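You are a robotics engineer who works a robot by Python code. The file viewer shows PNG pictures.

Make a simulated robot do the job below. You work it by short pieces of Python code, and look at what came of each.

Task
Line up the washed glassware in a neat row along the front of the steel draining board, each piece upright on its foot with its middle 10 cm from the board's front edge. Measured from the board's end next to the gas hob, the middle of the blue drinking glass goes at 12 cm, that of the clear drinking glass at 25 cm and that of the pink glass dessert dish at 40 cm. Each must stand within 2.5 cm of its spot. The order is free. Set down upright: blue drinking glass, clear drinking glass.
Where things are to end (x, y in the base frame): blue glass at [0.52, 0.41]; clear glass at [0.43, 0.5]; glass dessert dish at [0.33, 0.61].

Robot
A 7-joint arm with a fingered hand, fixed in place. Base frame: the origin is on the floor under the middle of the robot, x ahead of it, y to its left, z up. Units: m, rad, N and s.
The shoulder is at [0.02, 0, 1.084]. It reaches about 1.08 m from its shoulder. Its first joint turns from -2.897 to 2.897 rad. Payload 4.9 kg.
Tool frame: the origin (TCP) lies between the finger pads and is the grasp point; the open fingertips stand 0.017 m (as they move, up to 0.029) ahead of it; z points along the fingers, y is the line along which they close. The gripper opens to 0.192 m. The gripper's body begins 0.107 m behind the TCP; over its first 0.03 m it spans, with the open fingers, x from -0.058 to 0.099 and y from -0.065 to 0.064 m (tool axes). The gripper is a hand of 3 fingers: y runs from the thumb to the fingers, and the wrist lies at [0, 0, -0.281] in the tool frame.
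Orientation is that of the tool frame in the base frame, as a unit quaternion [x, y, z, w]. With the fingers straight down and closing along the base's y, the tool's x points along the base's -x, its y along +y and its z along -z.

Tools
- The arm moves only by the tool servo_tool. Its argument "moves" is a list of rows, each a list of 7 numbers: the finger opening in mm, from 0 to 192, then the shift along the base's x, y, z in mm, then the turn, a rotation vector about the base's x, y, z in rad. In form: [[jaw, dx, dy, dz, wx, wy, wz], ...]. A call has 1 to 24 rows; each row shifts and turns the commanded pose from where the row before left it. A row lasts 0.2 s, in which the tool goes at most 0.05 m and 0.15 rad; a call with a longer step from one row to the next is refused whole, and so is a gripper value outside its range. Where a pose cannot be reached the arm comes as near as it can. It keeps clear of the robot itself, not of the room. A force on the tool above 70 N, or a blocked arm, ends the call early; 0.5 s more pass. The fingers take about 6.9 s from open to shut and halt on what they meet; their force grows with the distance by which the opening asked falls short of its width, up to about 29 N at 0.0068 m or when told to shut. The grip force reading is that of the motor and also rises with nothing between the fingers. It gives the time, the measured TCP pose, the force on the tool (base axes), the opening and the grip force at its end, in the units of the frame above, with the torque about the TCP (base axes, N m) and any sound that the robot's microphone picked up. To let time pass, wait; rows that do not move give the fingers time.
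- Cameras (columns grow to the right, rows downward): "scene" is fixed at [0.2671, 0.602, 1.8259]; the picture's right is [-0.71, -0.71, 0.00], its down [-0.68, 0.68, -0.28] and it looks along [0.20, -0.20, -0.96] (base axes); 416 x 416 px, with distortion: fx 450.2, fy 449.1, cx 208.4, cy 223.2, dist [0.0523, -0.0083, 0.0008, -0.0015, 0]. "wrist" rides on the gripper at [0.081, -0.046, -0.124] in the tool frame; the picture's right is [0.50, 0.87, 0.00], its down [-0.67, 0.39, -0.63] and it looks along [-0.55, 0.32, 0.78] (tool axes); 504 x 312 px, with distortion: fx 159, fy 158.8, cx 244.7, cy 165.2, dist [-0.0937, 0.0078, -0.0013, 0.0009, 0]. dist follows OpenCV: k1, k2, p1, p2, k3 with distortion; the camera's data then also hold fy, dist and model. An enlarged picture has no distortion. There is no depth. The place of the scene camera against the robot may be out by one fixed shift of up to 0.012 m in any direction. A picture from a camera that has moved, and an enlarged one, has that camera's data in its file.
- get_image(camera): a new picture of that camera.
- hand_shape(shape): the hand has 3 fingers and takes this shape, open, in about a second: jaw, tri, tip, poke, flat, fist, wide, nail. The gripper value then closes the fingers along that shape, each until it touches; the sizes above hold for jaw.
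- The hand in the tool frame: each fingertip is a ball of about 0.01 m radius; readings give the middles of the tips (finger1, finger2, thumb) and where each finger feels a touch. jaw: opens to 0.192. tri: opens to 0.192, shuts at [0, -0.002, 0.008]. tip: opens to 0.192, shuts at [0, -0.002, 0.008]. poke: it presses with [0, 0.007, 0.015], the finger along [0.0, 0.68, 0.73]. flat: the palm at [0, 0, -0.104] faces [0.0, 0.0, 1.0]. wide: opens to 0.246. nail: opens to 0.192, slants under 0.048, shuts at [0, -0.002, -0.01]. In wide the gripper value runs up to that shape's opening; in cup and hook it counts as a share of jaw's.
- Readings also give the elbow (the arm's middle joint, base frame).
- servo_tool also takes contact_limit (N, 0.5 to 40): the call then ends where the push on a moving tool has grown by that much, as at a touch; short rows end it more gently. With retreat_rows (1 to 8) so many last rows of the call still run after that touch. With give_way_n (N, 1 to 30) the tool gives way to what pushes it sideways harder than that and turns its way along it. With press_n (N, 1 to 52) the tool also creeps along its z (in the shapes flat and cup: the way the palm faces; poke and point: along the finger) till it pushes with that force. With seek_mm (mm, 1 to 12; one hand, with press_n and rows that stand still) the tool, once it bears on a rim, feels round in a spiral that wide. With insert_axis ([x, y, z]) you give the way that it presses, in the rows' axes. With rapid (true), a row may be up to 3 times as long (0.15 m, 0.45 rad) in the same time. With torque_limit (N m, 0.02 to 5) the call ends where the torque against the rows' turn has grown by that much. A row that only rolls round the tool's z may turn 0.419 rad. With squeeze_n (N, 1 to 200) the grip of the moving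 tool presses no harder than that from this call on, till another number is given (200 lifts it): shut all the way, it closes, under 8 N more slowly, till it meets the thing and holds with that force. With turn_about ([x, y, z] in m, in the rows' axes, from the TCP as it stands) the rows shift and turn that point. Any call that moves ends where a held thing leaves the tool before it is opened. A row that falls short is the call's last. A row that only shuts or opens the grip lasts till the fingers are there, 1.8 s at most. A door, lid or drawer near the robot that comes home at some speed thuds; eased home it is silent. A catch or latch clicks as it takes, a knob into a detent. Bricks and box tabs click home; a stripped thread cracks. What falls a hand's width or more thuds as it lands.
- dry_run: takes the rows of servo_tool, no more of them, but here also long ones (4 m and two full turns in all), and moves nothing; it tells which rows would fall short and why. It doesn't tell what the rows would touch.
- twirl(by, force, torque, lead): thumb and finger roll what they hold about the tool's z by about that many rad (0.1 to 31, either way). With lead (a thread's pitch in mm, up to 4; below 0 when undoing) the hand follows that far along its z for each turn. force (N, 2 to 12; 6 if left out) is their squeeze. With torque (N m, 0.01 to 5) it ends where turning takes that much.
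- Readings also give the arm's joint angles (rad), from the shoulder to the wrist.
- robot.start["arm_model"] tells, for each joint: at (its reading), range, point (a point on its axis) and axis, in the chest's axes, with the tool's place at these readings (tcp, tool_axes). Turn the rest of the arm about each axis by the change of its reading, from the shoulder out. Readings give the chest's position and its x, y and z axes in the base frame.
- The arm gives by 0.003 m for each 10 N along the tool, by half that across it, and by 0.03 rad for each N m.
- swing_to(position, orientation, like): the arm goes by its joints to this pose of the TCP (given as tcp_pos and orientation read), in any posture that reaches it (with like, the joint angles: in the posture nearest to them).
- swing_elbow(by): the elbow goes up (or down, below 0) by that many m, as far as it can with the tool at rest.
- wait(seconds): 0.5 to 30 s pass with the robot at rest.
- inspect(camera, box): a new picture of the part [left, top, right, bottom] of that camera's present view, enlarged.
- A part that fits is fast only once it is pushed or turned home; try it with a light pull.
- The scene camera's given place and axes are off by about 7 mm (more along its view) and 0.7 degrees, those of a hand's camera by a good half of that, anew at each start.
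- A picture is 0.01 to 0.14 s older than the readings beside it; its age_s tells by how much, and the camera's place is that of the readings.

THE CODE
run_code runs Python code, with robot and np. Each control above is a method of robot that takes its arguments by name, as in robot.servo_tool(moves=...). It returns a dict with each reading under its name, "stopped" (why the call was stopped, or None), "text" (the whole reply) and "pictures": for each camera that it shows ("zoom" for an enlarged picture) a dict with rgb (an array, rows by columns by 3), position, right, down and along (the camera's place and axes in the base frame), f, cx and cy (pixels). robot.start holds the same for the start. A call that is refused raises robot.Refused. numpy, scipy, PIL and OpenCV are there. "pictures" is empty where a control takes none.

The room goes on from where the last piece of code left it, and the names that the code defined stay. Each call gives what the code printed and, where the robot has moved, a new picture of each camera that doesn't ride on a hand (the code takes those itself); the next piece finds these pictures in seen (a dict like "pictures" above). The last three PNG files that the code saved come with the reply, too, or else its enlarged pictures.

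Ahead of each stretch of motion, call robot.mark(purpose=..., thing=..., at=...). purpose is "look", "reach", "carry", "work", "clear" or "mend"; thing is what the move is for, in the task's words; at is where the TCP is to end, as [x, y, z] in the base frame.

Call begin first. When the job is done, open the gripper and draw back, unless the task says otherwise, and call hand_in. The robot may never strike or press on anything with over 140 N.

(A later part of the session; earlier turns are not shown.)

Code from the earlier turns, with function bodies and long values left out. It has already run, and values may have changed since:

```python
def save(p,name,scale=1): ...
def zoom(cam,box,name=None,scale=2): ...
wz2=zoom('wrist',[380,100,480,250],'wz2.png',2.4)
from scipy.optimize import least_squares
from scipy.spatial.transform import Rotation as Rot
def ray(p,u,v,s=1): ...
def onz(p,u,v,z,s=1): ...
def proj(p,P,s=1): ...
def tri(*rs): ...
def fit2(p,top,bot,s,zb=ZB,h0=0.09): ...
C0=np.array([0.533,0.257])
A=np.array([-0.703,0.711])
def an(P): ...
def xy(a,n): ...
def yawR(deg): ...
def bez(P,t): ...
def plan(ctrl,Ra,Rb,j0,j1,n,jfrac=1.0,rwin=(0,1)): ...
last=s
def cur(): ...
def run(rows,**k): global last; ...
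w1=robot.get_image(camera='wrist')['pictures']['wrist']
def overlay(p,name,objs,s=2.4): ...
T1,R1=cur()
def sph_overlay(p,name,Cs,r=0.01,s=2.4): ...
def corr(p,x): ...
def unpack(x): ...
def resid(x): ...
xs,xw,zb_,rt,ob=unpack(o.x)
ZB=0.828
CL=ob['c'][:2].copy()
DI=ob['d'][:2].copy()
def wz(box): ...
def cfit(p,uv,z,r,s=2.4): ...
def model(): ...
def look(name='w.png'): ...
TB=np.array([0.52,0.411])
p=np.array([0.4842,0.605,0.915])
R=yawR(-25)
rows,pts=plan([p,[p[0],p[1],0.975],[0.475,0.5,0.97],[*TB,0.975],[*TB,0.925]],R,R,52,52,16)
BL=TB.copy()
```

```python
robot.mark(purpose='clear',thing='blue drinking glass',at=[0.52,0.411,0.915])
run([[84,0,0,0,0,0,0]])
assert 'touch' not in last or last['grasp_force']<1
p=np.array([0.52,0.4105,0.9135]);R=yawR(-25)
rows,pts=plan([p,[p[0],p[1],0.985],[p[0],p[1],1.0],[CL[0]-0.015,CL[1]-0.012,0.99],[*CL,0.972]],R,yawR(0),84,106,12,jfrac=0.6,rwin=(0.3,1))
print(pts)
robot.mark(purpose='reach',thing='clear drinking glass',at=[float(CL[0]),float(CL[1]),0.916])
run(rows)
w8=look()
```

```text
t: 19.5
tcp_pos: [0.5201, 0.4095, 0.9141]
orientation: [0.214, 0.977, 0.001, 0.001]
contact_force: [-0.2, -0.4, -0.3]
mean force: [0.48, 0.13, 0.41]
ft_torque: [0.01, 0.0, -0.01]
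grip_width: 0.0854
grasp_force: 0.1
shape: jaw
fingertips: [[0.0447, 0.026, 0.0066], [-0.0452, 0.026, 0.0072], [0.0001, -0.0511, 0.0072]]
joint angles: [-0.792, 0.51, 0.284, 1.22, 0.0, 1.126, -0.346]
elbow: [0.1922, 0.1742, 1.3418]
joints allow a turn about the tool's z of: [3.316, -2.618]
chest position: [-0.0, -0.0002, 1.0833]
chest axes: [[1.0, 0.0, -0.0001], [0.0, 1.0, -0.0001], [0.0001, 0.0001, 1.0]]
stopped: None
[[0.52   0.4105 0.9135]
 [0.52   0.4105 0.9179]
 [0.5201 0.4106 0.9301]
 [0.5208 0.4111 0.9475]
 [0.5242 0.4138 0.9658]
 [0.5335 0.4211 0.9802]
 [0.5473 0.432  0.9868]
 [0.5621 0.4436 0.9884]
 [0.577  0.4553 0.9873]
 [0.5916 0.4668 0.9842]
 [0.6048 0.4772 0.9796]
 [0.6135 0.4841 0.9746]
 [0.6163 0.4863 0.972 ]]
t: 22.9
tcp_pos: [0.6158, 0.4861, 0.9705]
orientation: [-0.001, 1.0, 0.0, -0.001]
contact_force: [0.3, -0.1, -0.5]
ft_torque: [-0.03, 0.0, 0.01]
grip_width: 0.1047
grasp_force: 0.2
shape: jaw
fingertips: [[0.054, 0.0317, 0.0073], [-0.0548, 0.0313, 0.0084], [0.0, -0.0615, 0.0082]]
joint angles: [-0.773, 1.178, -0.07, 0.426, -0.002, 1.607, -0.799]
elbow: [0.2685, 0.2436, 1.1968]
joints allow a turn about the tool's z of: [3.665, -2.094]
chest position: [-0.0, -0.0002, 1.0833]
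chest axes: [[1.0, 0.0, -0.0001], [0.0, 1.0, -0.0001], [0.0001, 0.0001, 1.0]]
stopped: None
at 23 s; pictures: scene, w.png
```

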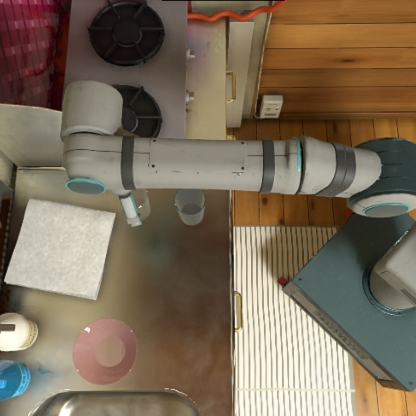

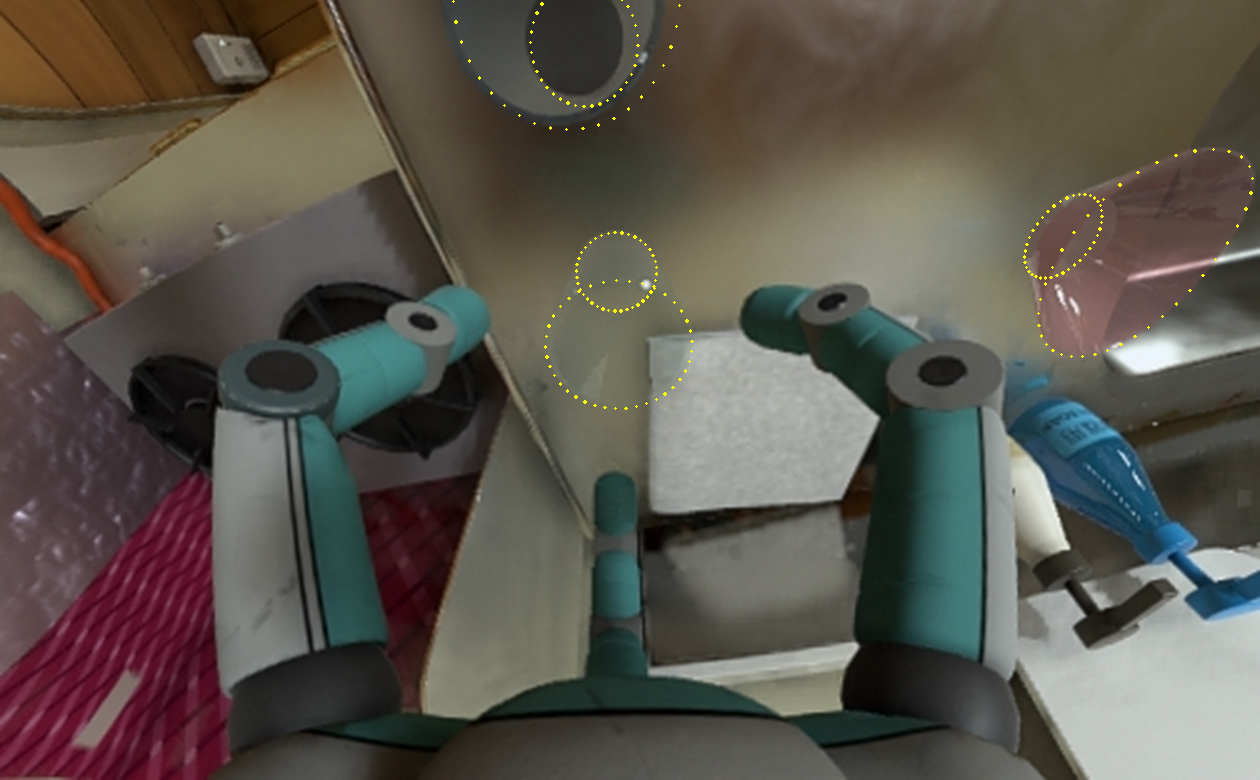

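```python
p,R=cur()
tg=CL+[0.0,0.001]
rows,pts=plan([p,[*tg,0.95],[*tg,0.915]],R,yawR(0),105,87,7)
run(rows)
w9=look();save(wz([190,90,300,215]),'z.png',2.4)
```

```text
t: 24.7
tcp_pos: [0.6171, 0.4876, 0.9151]
orientation: [-0.001, 1.0, 0.0, -0.001]
contact_force: [1.2, 0.4, -0.3]
ft_torque: [0.02, 0.0, 0.01]
grip_width: 0.0851
grasp_force: 0.1
shape: jaw
fingertips: [[0.0462, 0.026, 0.0077], [-0.0466, 0.0257, 0.0077], [-0.0001, -0.0526, 0.0084]]
joint angles: [-0.773, 1.127, 0.019, 0.529, -0.002, 1.47, -0.799]
elbow: [0.267, 0.2386, 1.2007]
joints allow a turn about the tool's z of: [3.665, -2.094]
chest position: [-0.0, -0.0002, 1.0833]
chest axes: [[1.0, 0.0, -0.0001], [0.0, 1.0, -0.0001], [0.0001, 0.0001, 1.0]]
stopped: None
at 25 s; pictures: scene, w.png, z.png
```

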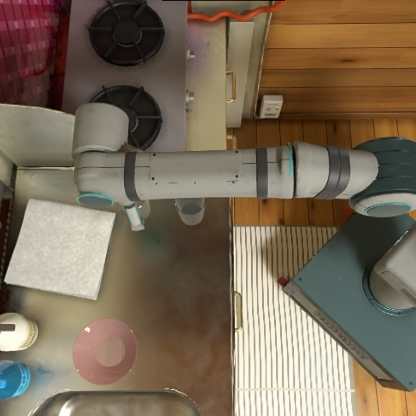

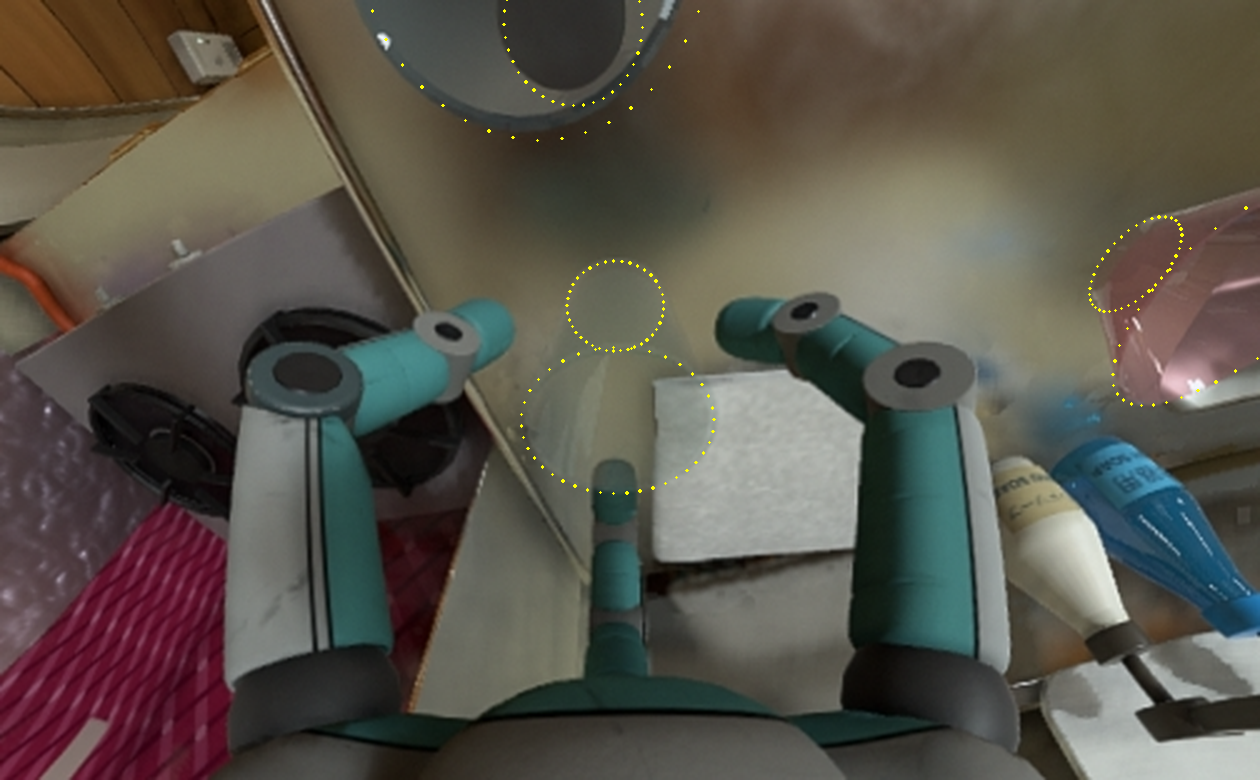

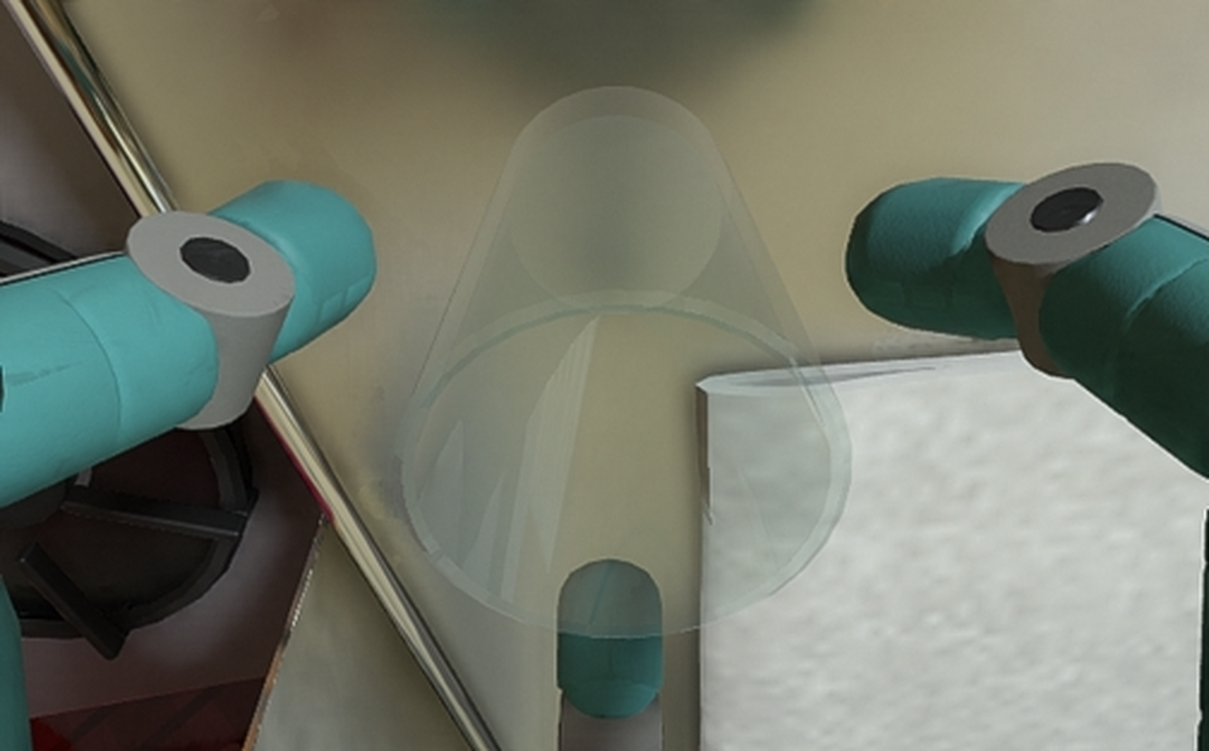

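```python
run([[52,0,0,0,0,0,0]],squeeze_n=12)
assert 0.056<last['grip_width']<0.066 and last['grasp_force']>9
p=np.array([0.6168,0.4873,0.9155]);R=yawR(0)
TC=np.array([0.429,0.503])
rows,pts=plan([p,[p[0],p[1],0.985],[0.53,0.62,0.97],[*TC,0.985],[*TC,0.925]],R,R,52,52,16)
print(np.c_[pts,np.linalg.norm(pts[:,:2]-BL,axis=1)])
robot.mark(purpose='carry',thing='clear drinking glass',at=[0.429,0.503,0.915])
run(rows)
CL=TC.copy();w10=look()
```

```text
t: 26.7
tcp_pos: [0.6161, 0.4866, 0.917]
orientation: [-0.001, 1.0, 0.0, 0.0]
contact_force: [-1.0, 0.3, 0.3]
mean force: [-0.1, -0.01, -0.03]
ft_torque: [0.02, 0.01, -0.02]
grip_width: 0.058
grasp_force: 11.9
shape: jaw
fingertips: [[0.0329, 0.0199, 0.0074], [-0.032, 0.0197, 0.0075], [-0.0001, -0.0372, 0.0079]]
touch: [[0.0269, 0.017, 0.0066], [-0.0264, 0.0163, 0.0073], [0.001, -0.03, 0.0076]]
joint angles: [-0.773, 1.117, 0.023, 0.536, -0.002, 1.466, -0.799]
elbow: [0.267, 0.2415, 1.2025]
joints allow a turn about the tool's z of: [3.665, -2.094]
chest position: [-0.0, -0.0002, 1.0833]
chest axes: [[1.0, 0.0, -0.0001], [0.0, 1.0, -0.0001], [0.0001, 0.0001, 1.0]]
stopped: None
[[0.6168 0.4873 0.9155 0.1233]
 [0.6167 0.4874 0.9191 0.1233]
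 [0.6153 0.4894 0.9291 0.1234]
 [0.6099 0.4961 0.9421 0.1238]
 [0.5992 0.5073 0.9535 0.1247]
 [0.5847 0.5193 0.9615 0.1261]
 [0.5678 0.5297 0.9667 0.1279]
 [0.549  0.5373 0.9698 0.1296]
 [0.5291 0.5416 0.9712 0.1309]
 [0.5086 0.542  0.971  0.1315]
 [0.4885 0.5386 0.9692 0.1314]
 [0.4695 0.5318 0.9656 0.1309]
 [0.4524 0.5224 0.9594 0.1303]
 [0.4389 0.5124 0.9501 0.1299]
 [0.4313 0.5054 0.9383 0.1296]
 [0.4291 0.5032 0.9286 0.1294]
 [0.429  0.503  0.925  0.1294]]
t: 30.3
tcp_pos: [0.4273, 0.5048, 0.9255]
orientation: [-0.001, 1.0, 0.0, 0.0]
contact_force: [0.8, -1.0, -1.9]
ft_torque: [0.01, 0.01, 0.03]
grip_width: 0.0582
grasp_force: 11.9
shape: jaw
fingertips: [[0.0329, 0.0199, 0.0074], [-0.032, 0.0197, 0.0075], [-0.0001, -0.0372, 0.0079]]
touch: [[0.0264, 0.017, 0.0071], [-0.026, 0.0168, 0.0068], [0.0012, -0.0302, 0.0064]]
joint angles: [-0.997, 0.501, 0.291, 1.196, 0.0, 1.155, -0.578]
elbow: [0.1534, 0.2049, 1.343]
joints allow a turn about the tool's z of: [3.491, -2.443]
chest position: [-0.0, -0.0002, 1.0833]
chest axes: [[1.0, 0.0, -0.0001], [0.0, 1.0, -0.0001], [0.0001, 0.0001, 1.0]]
stopped: None
at 30 s; pictures: scene, w.png
```

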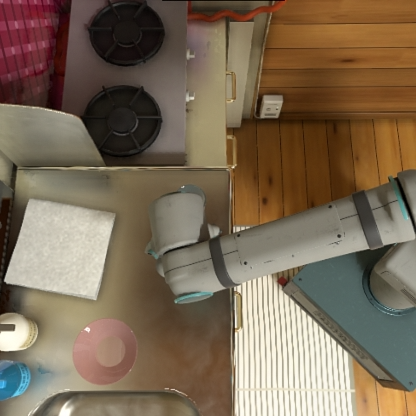

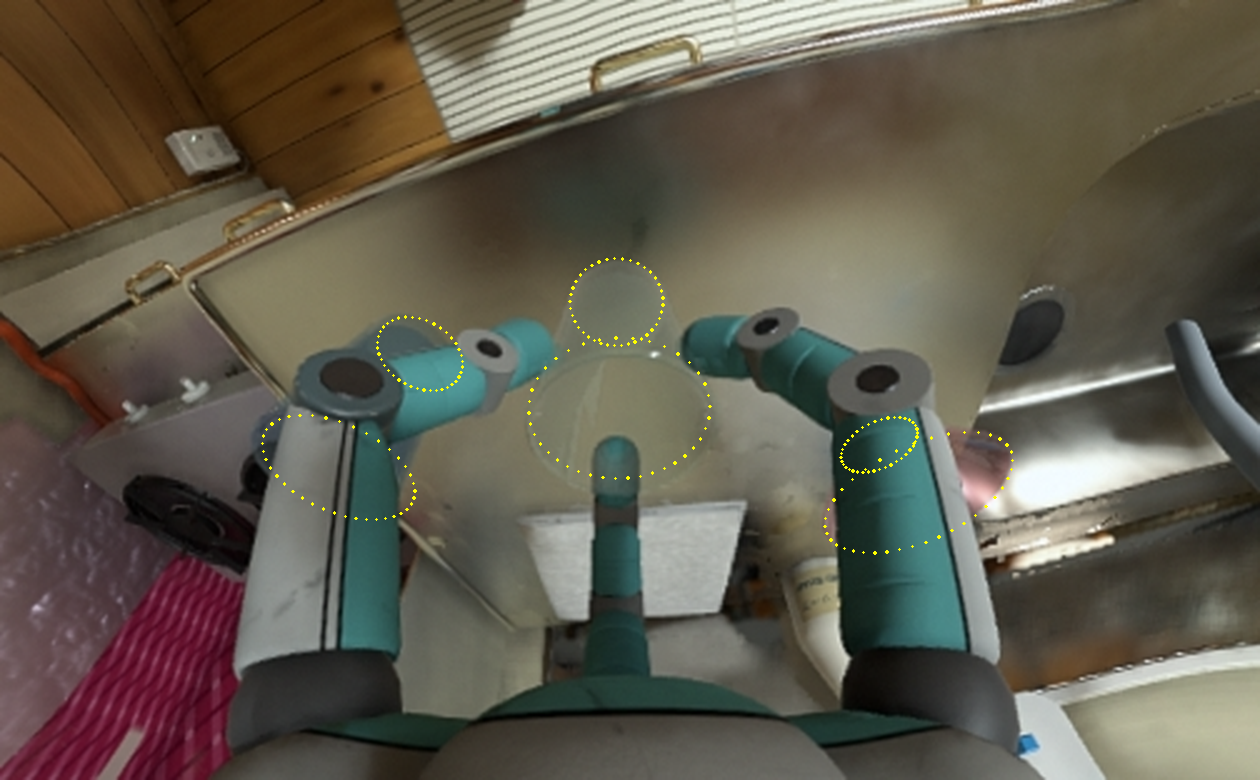

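```python
run([[52,0.15,-0.25,dz,0,0,0] for dz in (-3,-3,-2,-1.5)]+[[52,0,0,-1,0,0,0],[52,0,0,-1,0,0,0]],contact_limit=3)
print('spout tip',tri(ray(corr(wz2,xw),832,262,2.4),ray(w10,1182,325,2.5)))
X=tri(ray(corr(wz2,xw),832,262,2.4),ray(w10,1182,325,2.5))[0];print(an(X))
X2=tri(ray(corr(wz2,xw),862,350,2.4),ray(w10,1200,380,2.5));print(X2,an(X2[0]))
for uv in [(1000,500),(1200,660)]:
    o_,d_=ray(corr(wz2,xw),*uv,2.4);t=(an(X)[0]-(o_[:2]-C0)@A)/(d_[:2]@A);print(an(o_+t*d_))
ur=np.r_[DI-[0.02,0],0];ur/=np.linalg.norm(ur);print(np.degrees(np.arctan2(ur[1],ur[0])))
ax=np.cross(ur,[0,0,1.])
def leanR(yaw,tilt): return Rot.from_rotvec(ax*np.radians(tilt))*yawR(yaw)
print(leanR(0,12).apply([0,0,1]))
p,R=cur()
for tl in (8,9,10,11,12,13,14):
    Rt=leanR(0,tl)
    print(tl,robot.dry_run(moves=[[150,*map(float,(np.r_[DI,0.872]-p)*1000),*map(float,(Rt*R.inv()).as_rotvec())]])['text'].split('\n')[0])
```

```text
t: 31.8
tcp_pos: [0.4291, 0.5012, 0.9149]
orientation: [-0.001, 1.0, 0.0, 0.0]
contact_force: [0.0, -0.6, -1.1]
ft_torque: [0.0, 0.04, 0.02]
grip_width: 0.0582
grasp_force: 11.4
shape: jaw
fingertips: [[0.0329, 0.0199, 0.0074], [-0.032, 0.0197, 0.0075], [-0.0001, -0.0372, 0.0079]]
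touch: [[0.0274, 0.0169, 0.007], [-0.0256, 0.0172, 0.0074], [0.0011, -0.0299, 0.0075]]
joint angles: [-0.993, 0.508, 0.3, 1.201, 0.0, 1.136, -0.579]
elbow: [0.152, 0.2056, 1.3397]
joints allow a turn about the tool's z of: [3.491, -2.443]
chest position: [-0.0, -0.0002, 1.0833]
chest axes: [[1.0, 0.0, -0.0001], [0.0, 1.0, -0.0001], [0.0001, 0.0001, 1.0]]
stopped: None
spout tip (array([0.1919, 0.9528, 0.7813]), [0.0002, 0.0002])
[0.735 0.247 0.781]
(array([0.2743, 0.742 , 0.9297]), [0.0099, 0.0099]) [0.527 0.157 0.93 ]
[0.735 0.367 0.959]
[0.735 0.396 1.071]
61.31994571044816
[ 0.0998  0.1824 -0.9781]
8 would fall short: row 1 (row 1: the arm is stretched; short by 0.023 m and 0.017 rad; no clear posture reaches the last pose from here; it does with the tool turned by [0.192, -0.192, -0.017] rad about the base axes)
9 would fall short: row 1 (row 1: the arm is stretched; short by 0.014 m and 0.0 rad; no clear posture reaches the last pose from here; it does with the tool turned by [0.262, 0.0, 0.017] rad about the base axes)
10 would fall short: row 1 (row 1: the arm is stretched; short by 0.008 m and 0.0 rad; no clear posture reaches the last pose from here; it does with the tool turned by [0.262, 0.0, 0.017] rad about the base axes)
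11 every row is in reach
12 every row is in reach
13 every row is in reach
14 every row is in reach
at 32 s; pictures: scene
```

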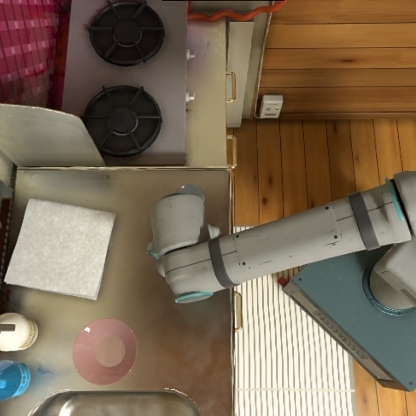

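```python
r=robot.wait(seconds=0.5);print(r['text'])
for uv in [(394,311),(257,369)]:
    o_,d_=ray(corr(w1,xw),*uv,2.5);o_=R1.inv().apply(o_-T1);d_=R1.inv().apply(d_)
    for xx in (0.009,0.0105,0.012): print(uv,xx,(o_+d_*(xx-o_[0])/d_[0]).round(4),end='  ')
    print()
RG=leanR(-28.7,12.5);zax=RG.apply([0,0,1.])
PG=np.r_[DI,ZB+0.055]+0.008*zax;PP=PG-0.055*zax
print(PG,PP)
for op in (0.16,0.128):
    rr_=op/2+0.01
    print(PG+RG.apply([[rr_*0.866,rr_/2,0.008],[-rr_*0.866,rr_/2,0.008],[0,-rr_,0.008]]))
p=np.array([0.429,0.502,0.9145]);R=yawR(0)
rowsD,pts=plan([p,[p[0],p[1],1.01],[p[0],p[1]+0.01,1.02],PP-0.07*zax,PP],R,RG,84,162,16,jfrac=0.6,rwin=(0.16,0.85))
print(pts);print(robot.dry_run(moves=rowsD+[[160,*map(float,(PG-PP)*1000),0,0,0]])['text'])
```

```text
t: 32.3
tcp_pos: [0.4291, 0.5013, 0.9152]
orientation: [-0.001, 1.0, 0.0, 0.0]
contact_force: [0.3, -0.5, -1.3]
mean force: [0.08, -0.41, -1.35]
ft_torque: [0.0, 0.0, 0.01]
grip_width: 0.0582
grasp_force: 11.8
shape: jaw
fingertips: [[0.0329, 0.0199, 0.0074], [-0.032, 0.0197, 0.0075], [-0.0001, -0.0372, 0.0079]]
touch: [[0.0265, 0.0175, 0.0072], [-0.0253, 0.017, 0.0071], [0.001, -0.0295, 0.0072]]
joint angles: [-0.993, 0.508, 0.3, 1.201, 0.0, 1.136, -0.579]
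elbow: [0.152, 0.2056, 1.3397]
chest position: [-0.0, -0.0002, 1.0833]
chest axes: [[1.0, 0.0, -0.0001], [0.0, 1.0, -0.0001], [0.0001, 0.0001, 1.0]]
(394, 311) 0.009 [ 0.009  -0.078  -0.0172]  (394, 311) 0.0105 [ 0.0105 -0.0774 -0.0194]  (394, 311) 0.012 [ 0.012  -0.0767 -0.0216]  
(257, 369) 0.009 [ 0.009  -0.0906 -0.0562]  (257, 369) 0.0105 [ 0.0105 -0.0897 -0.0576]  (257, 369) 0.012 [ 0.012  -0.0888 -0.0589]  
[0.4257 0.7416 0.8752] [0.42   0.7312 0.9289]
[[0.3792 0.8191 0.8771]
 [0.516  0.7442 0.8771]
 [0.3843 0.6661 0.8479]]
[[0.3876 0.8056 0.8754]
 [0.5001 0.744  0.8754]
 [0.3918 0.6798 0.8514]]
[[0.429  0.502  0.9145]
 [0.429  0.502  0.9188]
 [0.429  0.5022 0.9311]
 [0.4289 0.5036 0.95  ]
 [0.4286 0.5096 0.9723]
 [0.4275 0.5259 0.9901]
 [0.426  0.5491 0.9979]
 [0.4244 0.5735 0.9995]
 [0.4229 0.598  0.9978]
 [0.4215 0.6223 0.9938]
 [0.4202 0.6461 0.9878]
 [0.4192 0.6694 0.98  ]
 [0.4185 0.6918 0.9699]
 [0.4183 0.7113 0.9574]
 [0.4187 0.7244 0.9439]
 [0.4196 0.7301 0.933 ]
 [0.42   0.7312 0.9289]]
every row is in reach
fingertips at the last pose, as now bent (base frame): [[0.407, 0.776, 0.872], [0.463, 0.744, 0.872], [0.409, 0.711, 0.86]]
at 32 s; pictures: scene
```

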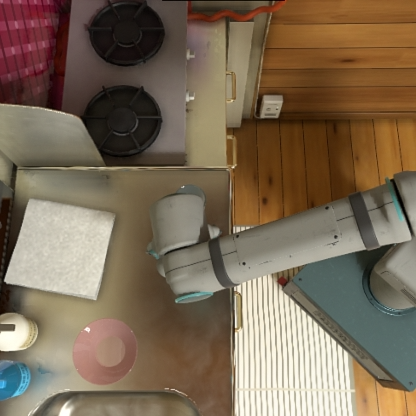

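```python
run([[52,0,0,-1,0,0,0],[52,0,0,-0.8,0,0,0]],contact_limit=3)
RG=leanR(31.3,12.5);zax=RG.apply([0,0,1.])
PG=np.r_[DI,ZB+0.055]+0.015*zax;PP=PG-0.058*zax
print(PG,PP)
for op in (0.16,0.128):
    rr_=op/2+0.01
    print(PG+RG.apply([[rr_*0.866,rr_/2,0.008],[-rr_*0.866,rr_/2,0.008],[0,-rr_,0.008]]))
p=np.array([0.429,0.5015,0.9135]);R=yawR(0)
rowsD,pts=plan([p,[p[0],p[1],1.01],[p[0],p[1]+0.01,1.02],PP-0.07*zax,PP],R,RG,84,162,16,jfrac=0.6,rwin=(0.16,0.85))
print(pts);print(robot.dry_run(moves=rowsD+[[160,*map(float,(PG-PP)*1000),0,0,0]])['text'])
```

```text
t: 33.1
tcp_pos: [0.4289, 0.5011, 0.9146]
orientation: [-0.001, 1.0, 0.0, 0.0]
contact_force: [0.4, -0.1, 0.4]
ft_torque: [0.03, 0.01, 0.02]
grip_width: 0.0577
grasp_force: 11.9
shape: jaw
fingertips: [[0.0329, 0.0199, 0.0074], [-0.0334, 0.0195, 0.0073], [-0.0001, -0.0372, 0.0079]]
touch: [[0.0256, 0.0172, 0.0074], [-0.0258, 0.0158, 0.0066], [0.0018, -0.03, 0.0073]]
joint angles: [-0.993, 0.504, 0.302, 1.203, -0.002, 1.133, -0.579]
elbow: [0.1547, 0.2042, 1.3412]
joints allow a turn about the tool's z of: [3.491, -2.443]
chest position: [-0.0, -0.0002, 1.0833]
chest axes: [[1.0, 0.0, -0.0001], [0.0, 1.0, -0.0001], [0.0001, 0.0001, 1.0]]
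stopped: None
[0.4264 0.7429 0.8684] [0.4204 0.7319 0.925 ]
[[0.3378 0.7433 0.8508]
 [0.4694 0.8215 0.88  ]
 [0.4745 0.6685 0.8508]]
[[0.3537 0.7435 0.8525]
 [0.4619 0.8078 0.8766]
 [0.4661 0.682  0.8525]]
[[0.429  0.5015 0.9135]
 [0.429  0.5015 0.9178]
 [0.429  0.5017 0.9303]
 [0.4289 0.503  0.9493]
 [0.4286 0.5091 0.9717]
 [0.4275 0.5257 0.9896]
 [0.426  0.5491 0.9971]
 [0.4245 0.5738 0.9982]
 [0.423  0.5984 0.996 ]
 [0.4217 0.6227 0.9916]
 [0.4205 0.6467 0.9853]
 [0.4195 0.67   0.977 ]
 [0.4188 0.6925 0.9665]
 [0.4186 0.7119 0.9538]
 [0.4191 0.7251 0.9401]
 [0.42   0.7308 0.9291]
 [0.4204 0.7319 0.925 ]]
every row is in reach
fingertips at the last pose, as now bent (base frame): [[0.388, 0.745, 0.856], [0.445, 0.777, 0.868], [0.446, 0.713, 0.856]]
at 33 s; pictures: scene
```

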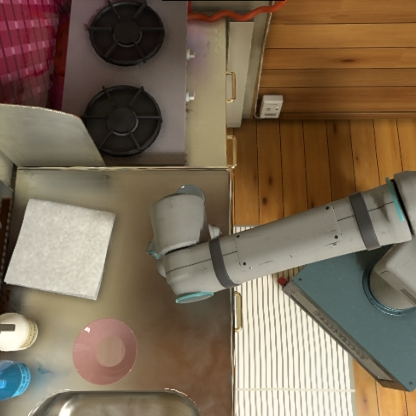

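```python
robot.mark(purpose='clear',thing='clear drinking glass',at=[0.429,0.5015,0.914])
run([[84,0,0,0,0,0,0]])
assert last['grasp_force']<1 and last['grip_width']>0.08
robot.mark(purpose='reach',thing='pink glass dessert dish',at=[float(v) for v in PG])
run(rowsD)
w11=look()
zz=wz([170,80,320,200]);overlay(zz,'z.png',model())
```

```text
t: 34.2
tcp_pos: [0.4294, 0.5024, 0.9128]
orientation: [-0.001, 1.0, 0.0, 0.0]
contact_force: [0.6, 1.0, -0.6]
mean force: [-0.14, -0.08, 0.44]
ft_torque: [0.0, -0.04, 0.03]
grip_width: 0.0839
grasp_force: 0.0
shape: jaw
fingertips: [[0.0459, 0.0266, 0.0081], [-0.0447, 0.0259, 0.0077], [0.0004, -0.05, 0.007]]
joint angles: [-0.993, 0.508, 0.302, 1.203, 0.0, 1.133, -0.579]
elbow: [0.1532, 0.2082, 1.3391]
joints allow a turn about the tool's z of: [3.491, -2.443]
chest position: [-0.0001, -0.0002, 1.0833]
chest axes: [[1.0, 0.0, 0.0], [0.0, 1.0, -0.0001], [0.0, 0.0001, 1.0]]
stopped: None
t: 37.8
tcp_pos: [0.4206, 0.7332, 0.924]
orientation: [-0.268, 0.957, 0.077, 0.077]
contact_force: [-0.2, 0.3, 0.5]
ft_torque: [0.02, 0.03, 0.03]
grip_width: 0.1597
grasp_force: 0.0
shape: jaw
fingertips: [[0.0779, 0.0453, 0.0079], [-0.0783, 0.0457, 0.0072], [-0.0001, -0.0912, 0.0084]]
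joint angles: [-1.159, 1.171, 0.003, 0.468, -0.021, 1.285, -0.953]
elbow: [0.1592, 0.3227, 1.1879]
joints allow a turn about the tool's z of: [3.84, -1.92]
chest position: [-0.0001, -0.0001, 1.0833]
chest axes: [[1.0, 0.0, 0.0], [0.0, 1.0, -0.0001], [0.0, 0.0001, 1.0]]
stopped: None
at 38 s; pictures: scene, w.png, z.png
```

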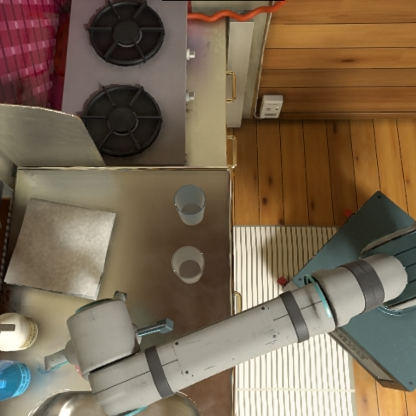

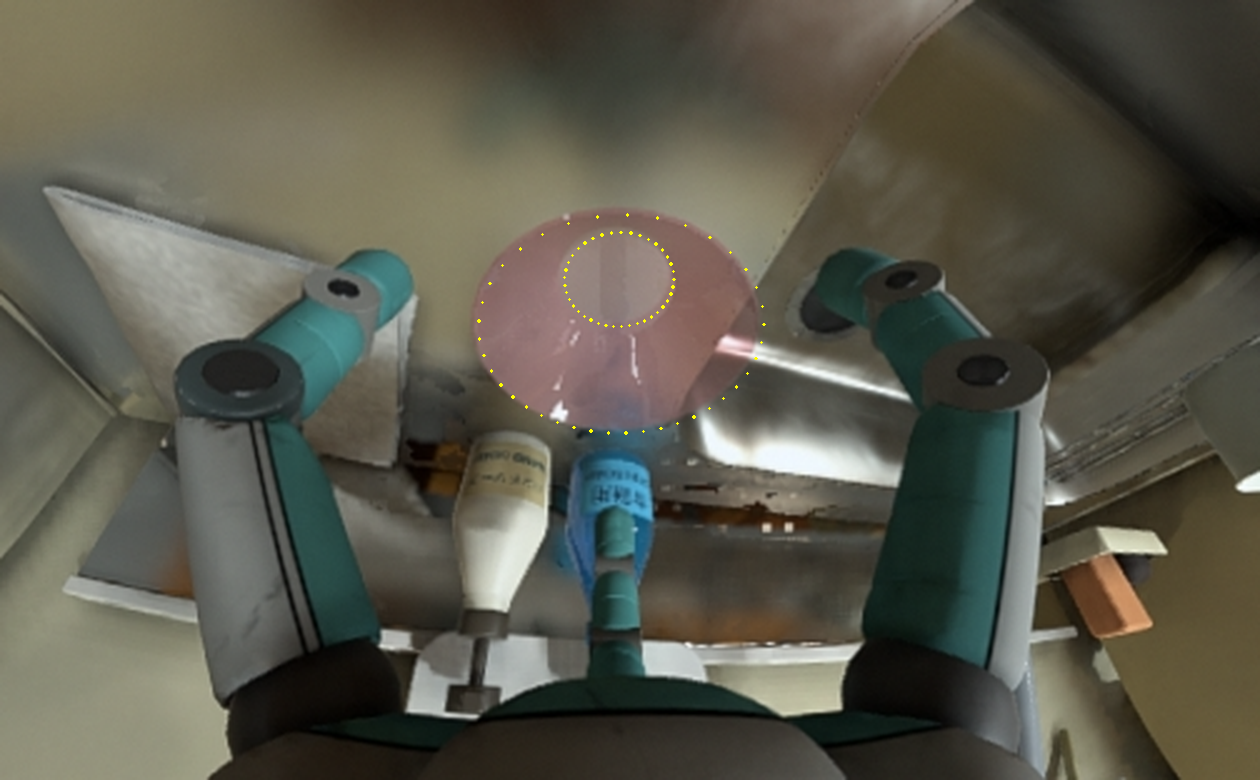

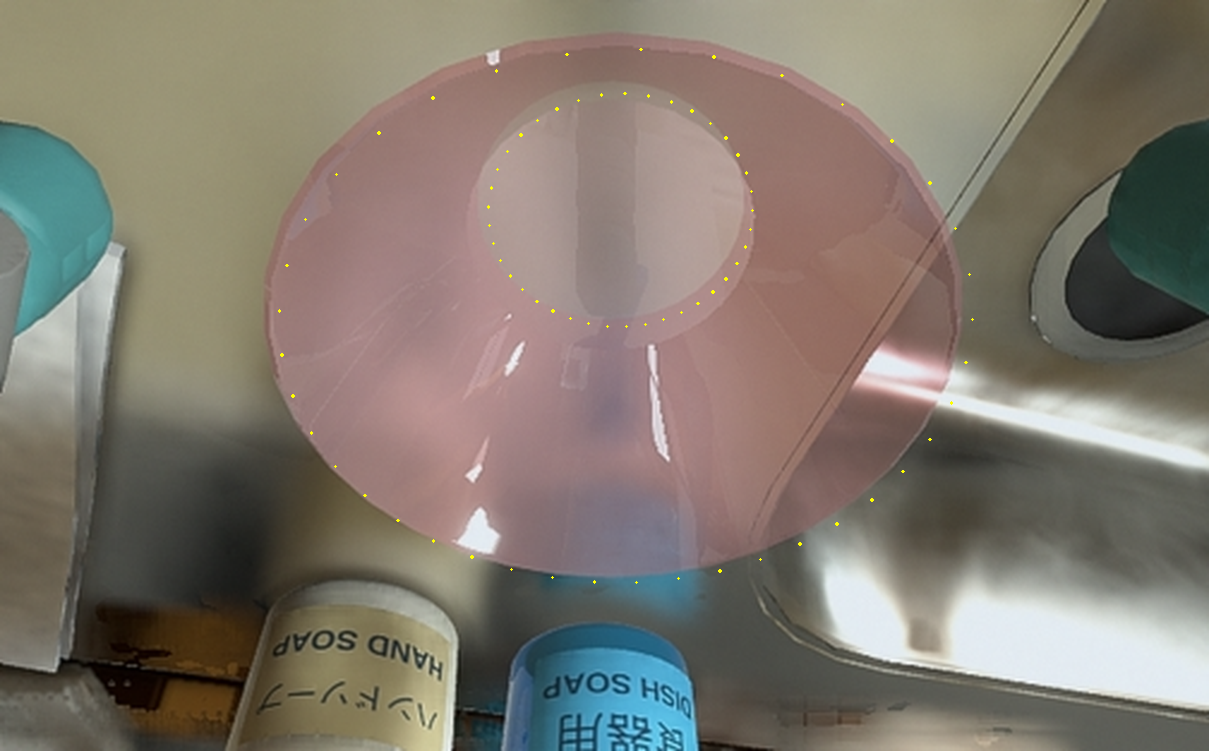

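```python
rim=[(620,33),(440,68),(315,165),(264,305),(300,420),(430,533),(610,577),(780,543),(920,432),(962,300),(915,170),(790,68)]
c,e=cfit(zz,rim,ZB+0.055,0.0642);print(c,e)
oo=least_squares(lambda x:[np.linalg.norm(onz(zz,u,v,x[2],2.4)[:2]-x[:2])-0.0642 for u,v in rim],[*c,0.883]);print(oo.x,np.abs(oo.fun).max())
assert np.linalg.norm(c-DI)<0.006
DI=c.copy()
PG=np.r_[DI,ZB+0.055]+0.015*zax
p,R=cur()
rows,pts=plan([p,PG-0.03*zax,PG],RG,RG,160,147,8)
robot.mark(purpose='reach',thing='pink glass dessert dish',at=[float(v) for v in PG])
run(rows)
w12=look()
```

```text
[0.4254 0.737 ] 0.0013
[0.4257 0.7375 0.8823] 0.0009317688254191214
t: 40.0
tcp_pos: [0.4258, 0.7382, 0.8683]
orientation: [-0.268, 0.957, 0.078, 0.077]
contact_force: [0.2, -0.2, 0.0]
ft_torque: [0.0, -0.02, 0.01]
grip_width: 0.1486
grasp_force: 0.1
shape: jaw
fingertips: [[0.0721, 0.0427, 0.0074], [-0.0716, 0.042, 0.0077], [0.0003, -0.0829, 0.0076]]
joint angles: [-1.155, 1.255, 0.009, 0.438, -0.021, 1.223, -0.955]
elbow: [0.1625, 0.3287, 1.1541]
joints allow a turn about the tool's z of: [3.84, -1.92]
chest position: [-0.0001, -0.0001, 1.0833]
chest axes: [[1.0, 0.0, 0.0], [0.0, 1.0, -0.0001], [0.0, 0.0001, 1.0]]
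stopped: None
at 40 s; pictures: scene, w.png
```

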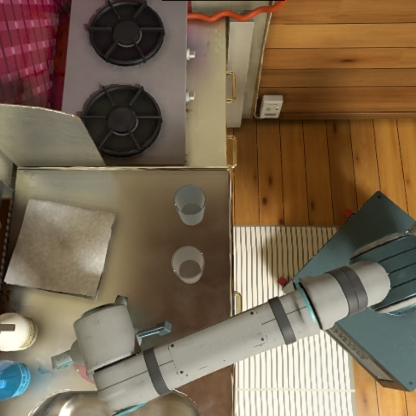

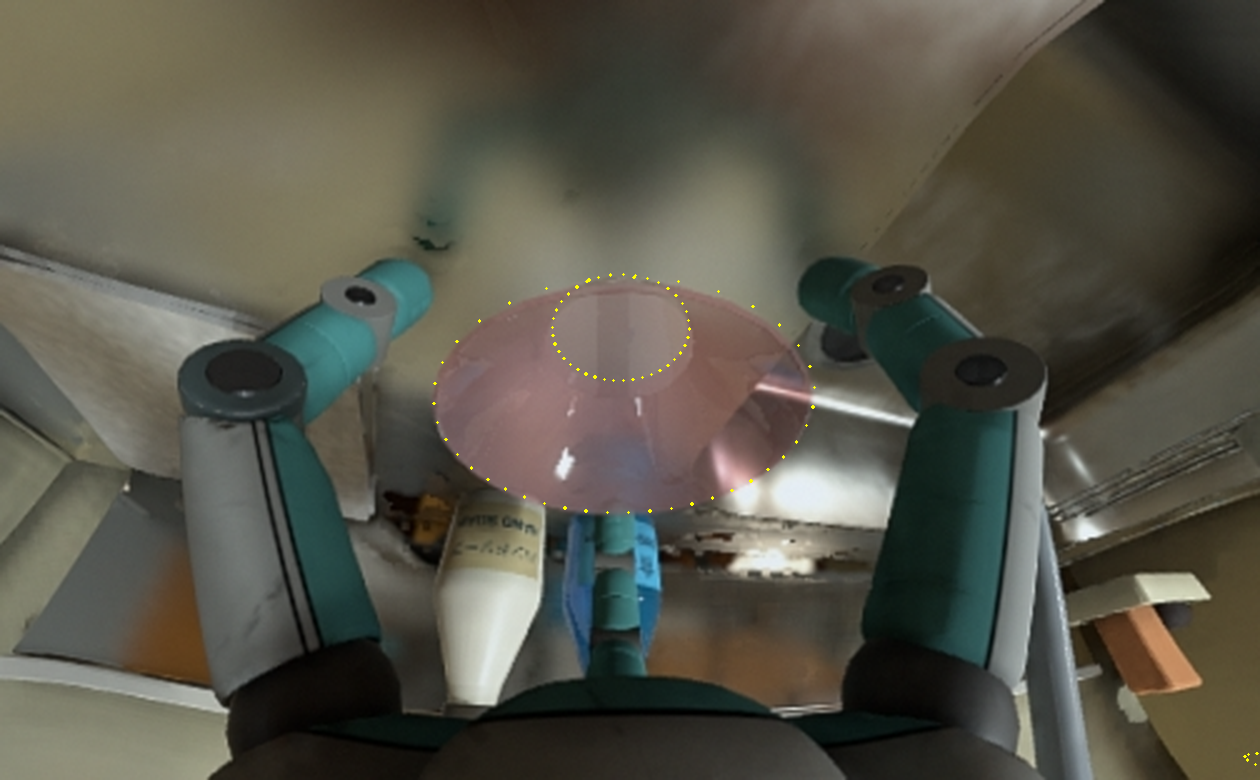

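```python
run([[108,0,0,0,0,0,0]],squeeze_n=11)
w13=look()
zg=wz([150,85,345,225]);overlay(zg,'z.png',model())
```

```text
t: 41.6
tcp_pos: [0.4258, 0.7383, 0.8684]
orientation: [-0.268, 0.957, 0.078, 0.077]
contact_force: [-0.6, 0.0, -0.6]
mean force: [-0.09, 0.21, 0.29]
ft_torque: [-0.01, 0.03, 0.0]
grip_width: 0.1081
grasp_force: 0.0
shape: jaw
fingertips: [[0.056, 0.0319, 0.0085], [-0.0548, 0.0315, 0.0076], [0.0, -0.0646, 0.0076]]
joint angles: [-1.155, 1.253, 0.009, 0.438, -0.021, 1.223, -0.955]
elbow: [0.1625, 0.3287, 1.1541]
joints allow a turn about the tool's z of: [3.84, -1.92]
chest position: [-0.0001, -0.0001, 1.0833]
chest axes: [[1.0, 0.0, 0.0], [0.0, 1.0, -0.0001], [0.0, 0.0001, 1.0]]
stopped: None
at 42 s; pictures: scene, w.png, z.png
```

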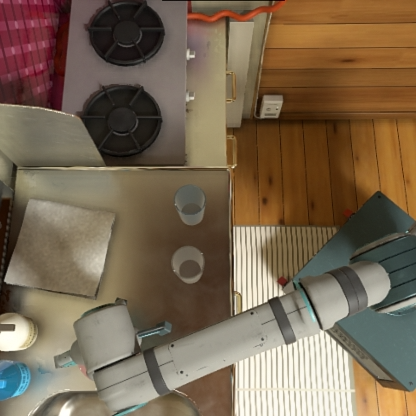

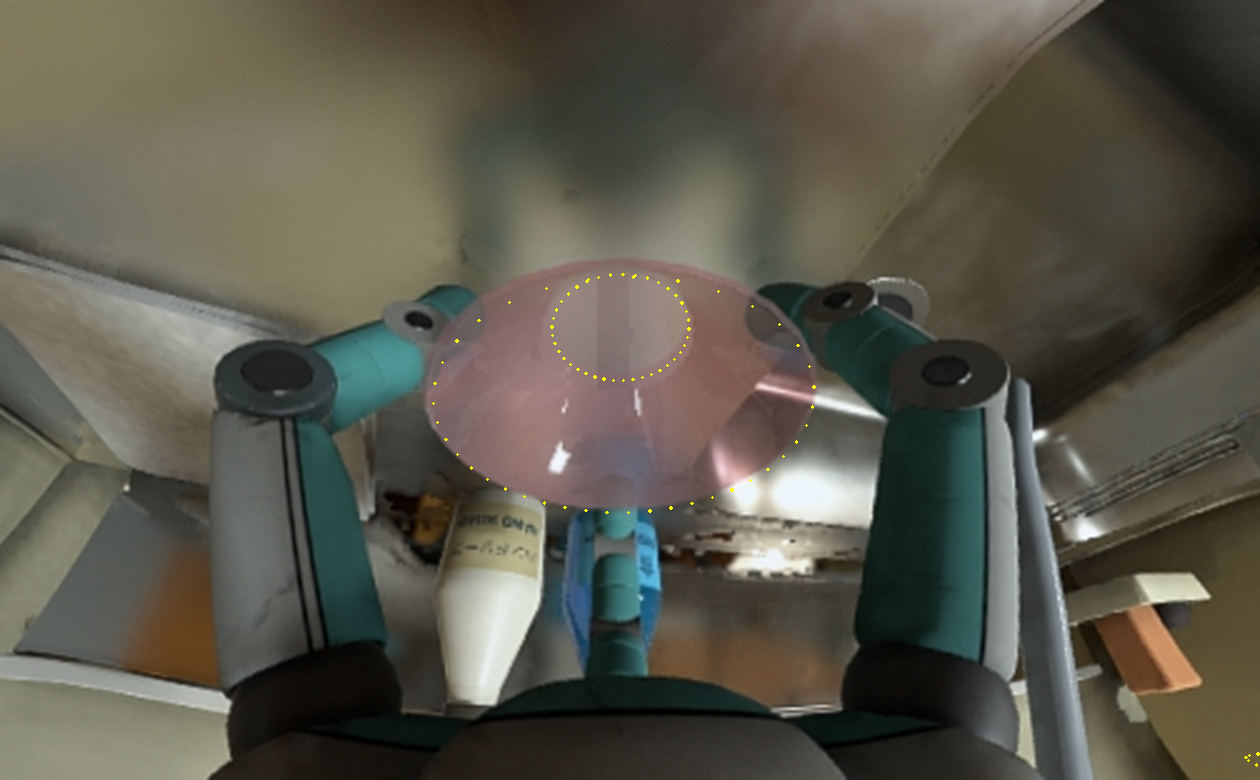

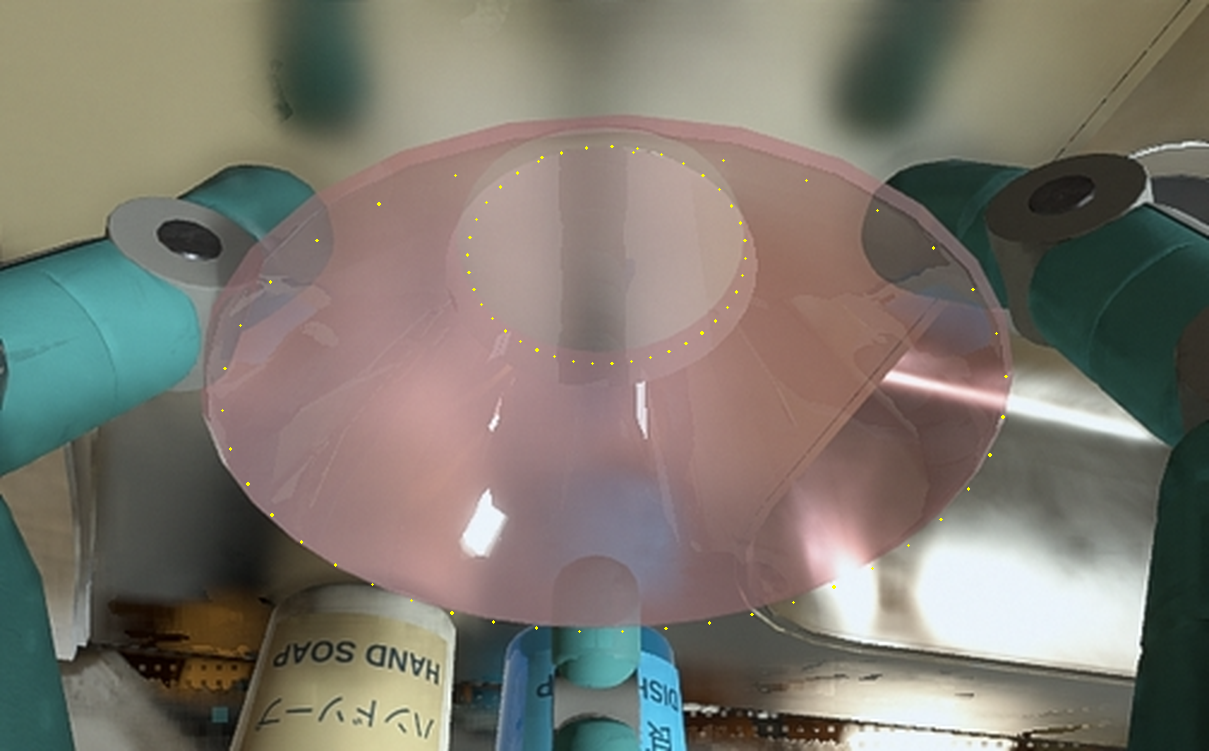

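```python
run([[90,0,0,0,0,0,0]],squeeze_n=11)
w13=look()
zg=wz([150,85,345,225]);overlay(zg,'z.png',model())
```

```text
t: 42.9
tcp_pos: [0.4264, 0.7377, 0.8669]
orientation: [-0.268, 0.957, 0.078, 0.077]
contact_force: [-0.4, 0.1, 0.3]
mean force: [-0.02, -0.07, -0.24]
ft_torque: [0.02, 0.01, 0.02]
grip_width: 0.0874
grasp_force: 4.9
shape: jaw
fingertips: [[0.0445, 0.0266, 0.0072], [-0.0425, 0.025, 0.0054], [0.0, -0.0508, 0.0059]]
touch: [[0.0391, 0.0246, 0.0021], [-0.0404, 0.0223, -0.0004], [0.0006, -0.0537, -0.0227]]
joint angles: [-1.155, 1.255, 0.01, 0.438, -0.021, 1.222, -0.955]
elbow: [0.1625, 0.3287, 1.1541]
joints allow a turn about the tool's z of: [3.84, -1.92]
chest position: [-0.0, -0.0001, 1.0833]
chest axes: [[1.0, 0.0, -0.0001], [0.0, 1.0, -0.0002], [0.0001, 0.0002, 1.0]]
stopped: None
at 43 s; pictures: scene, w.png, z.png
```

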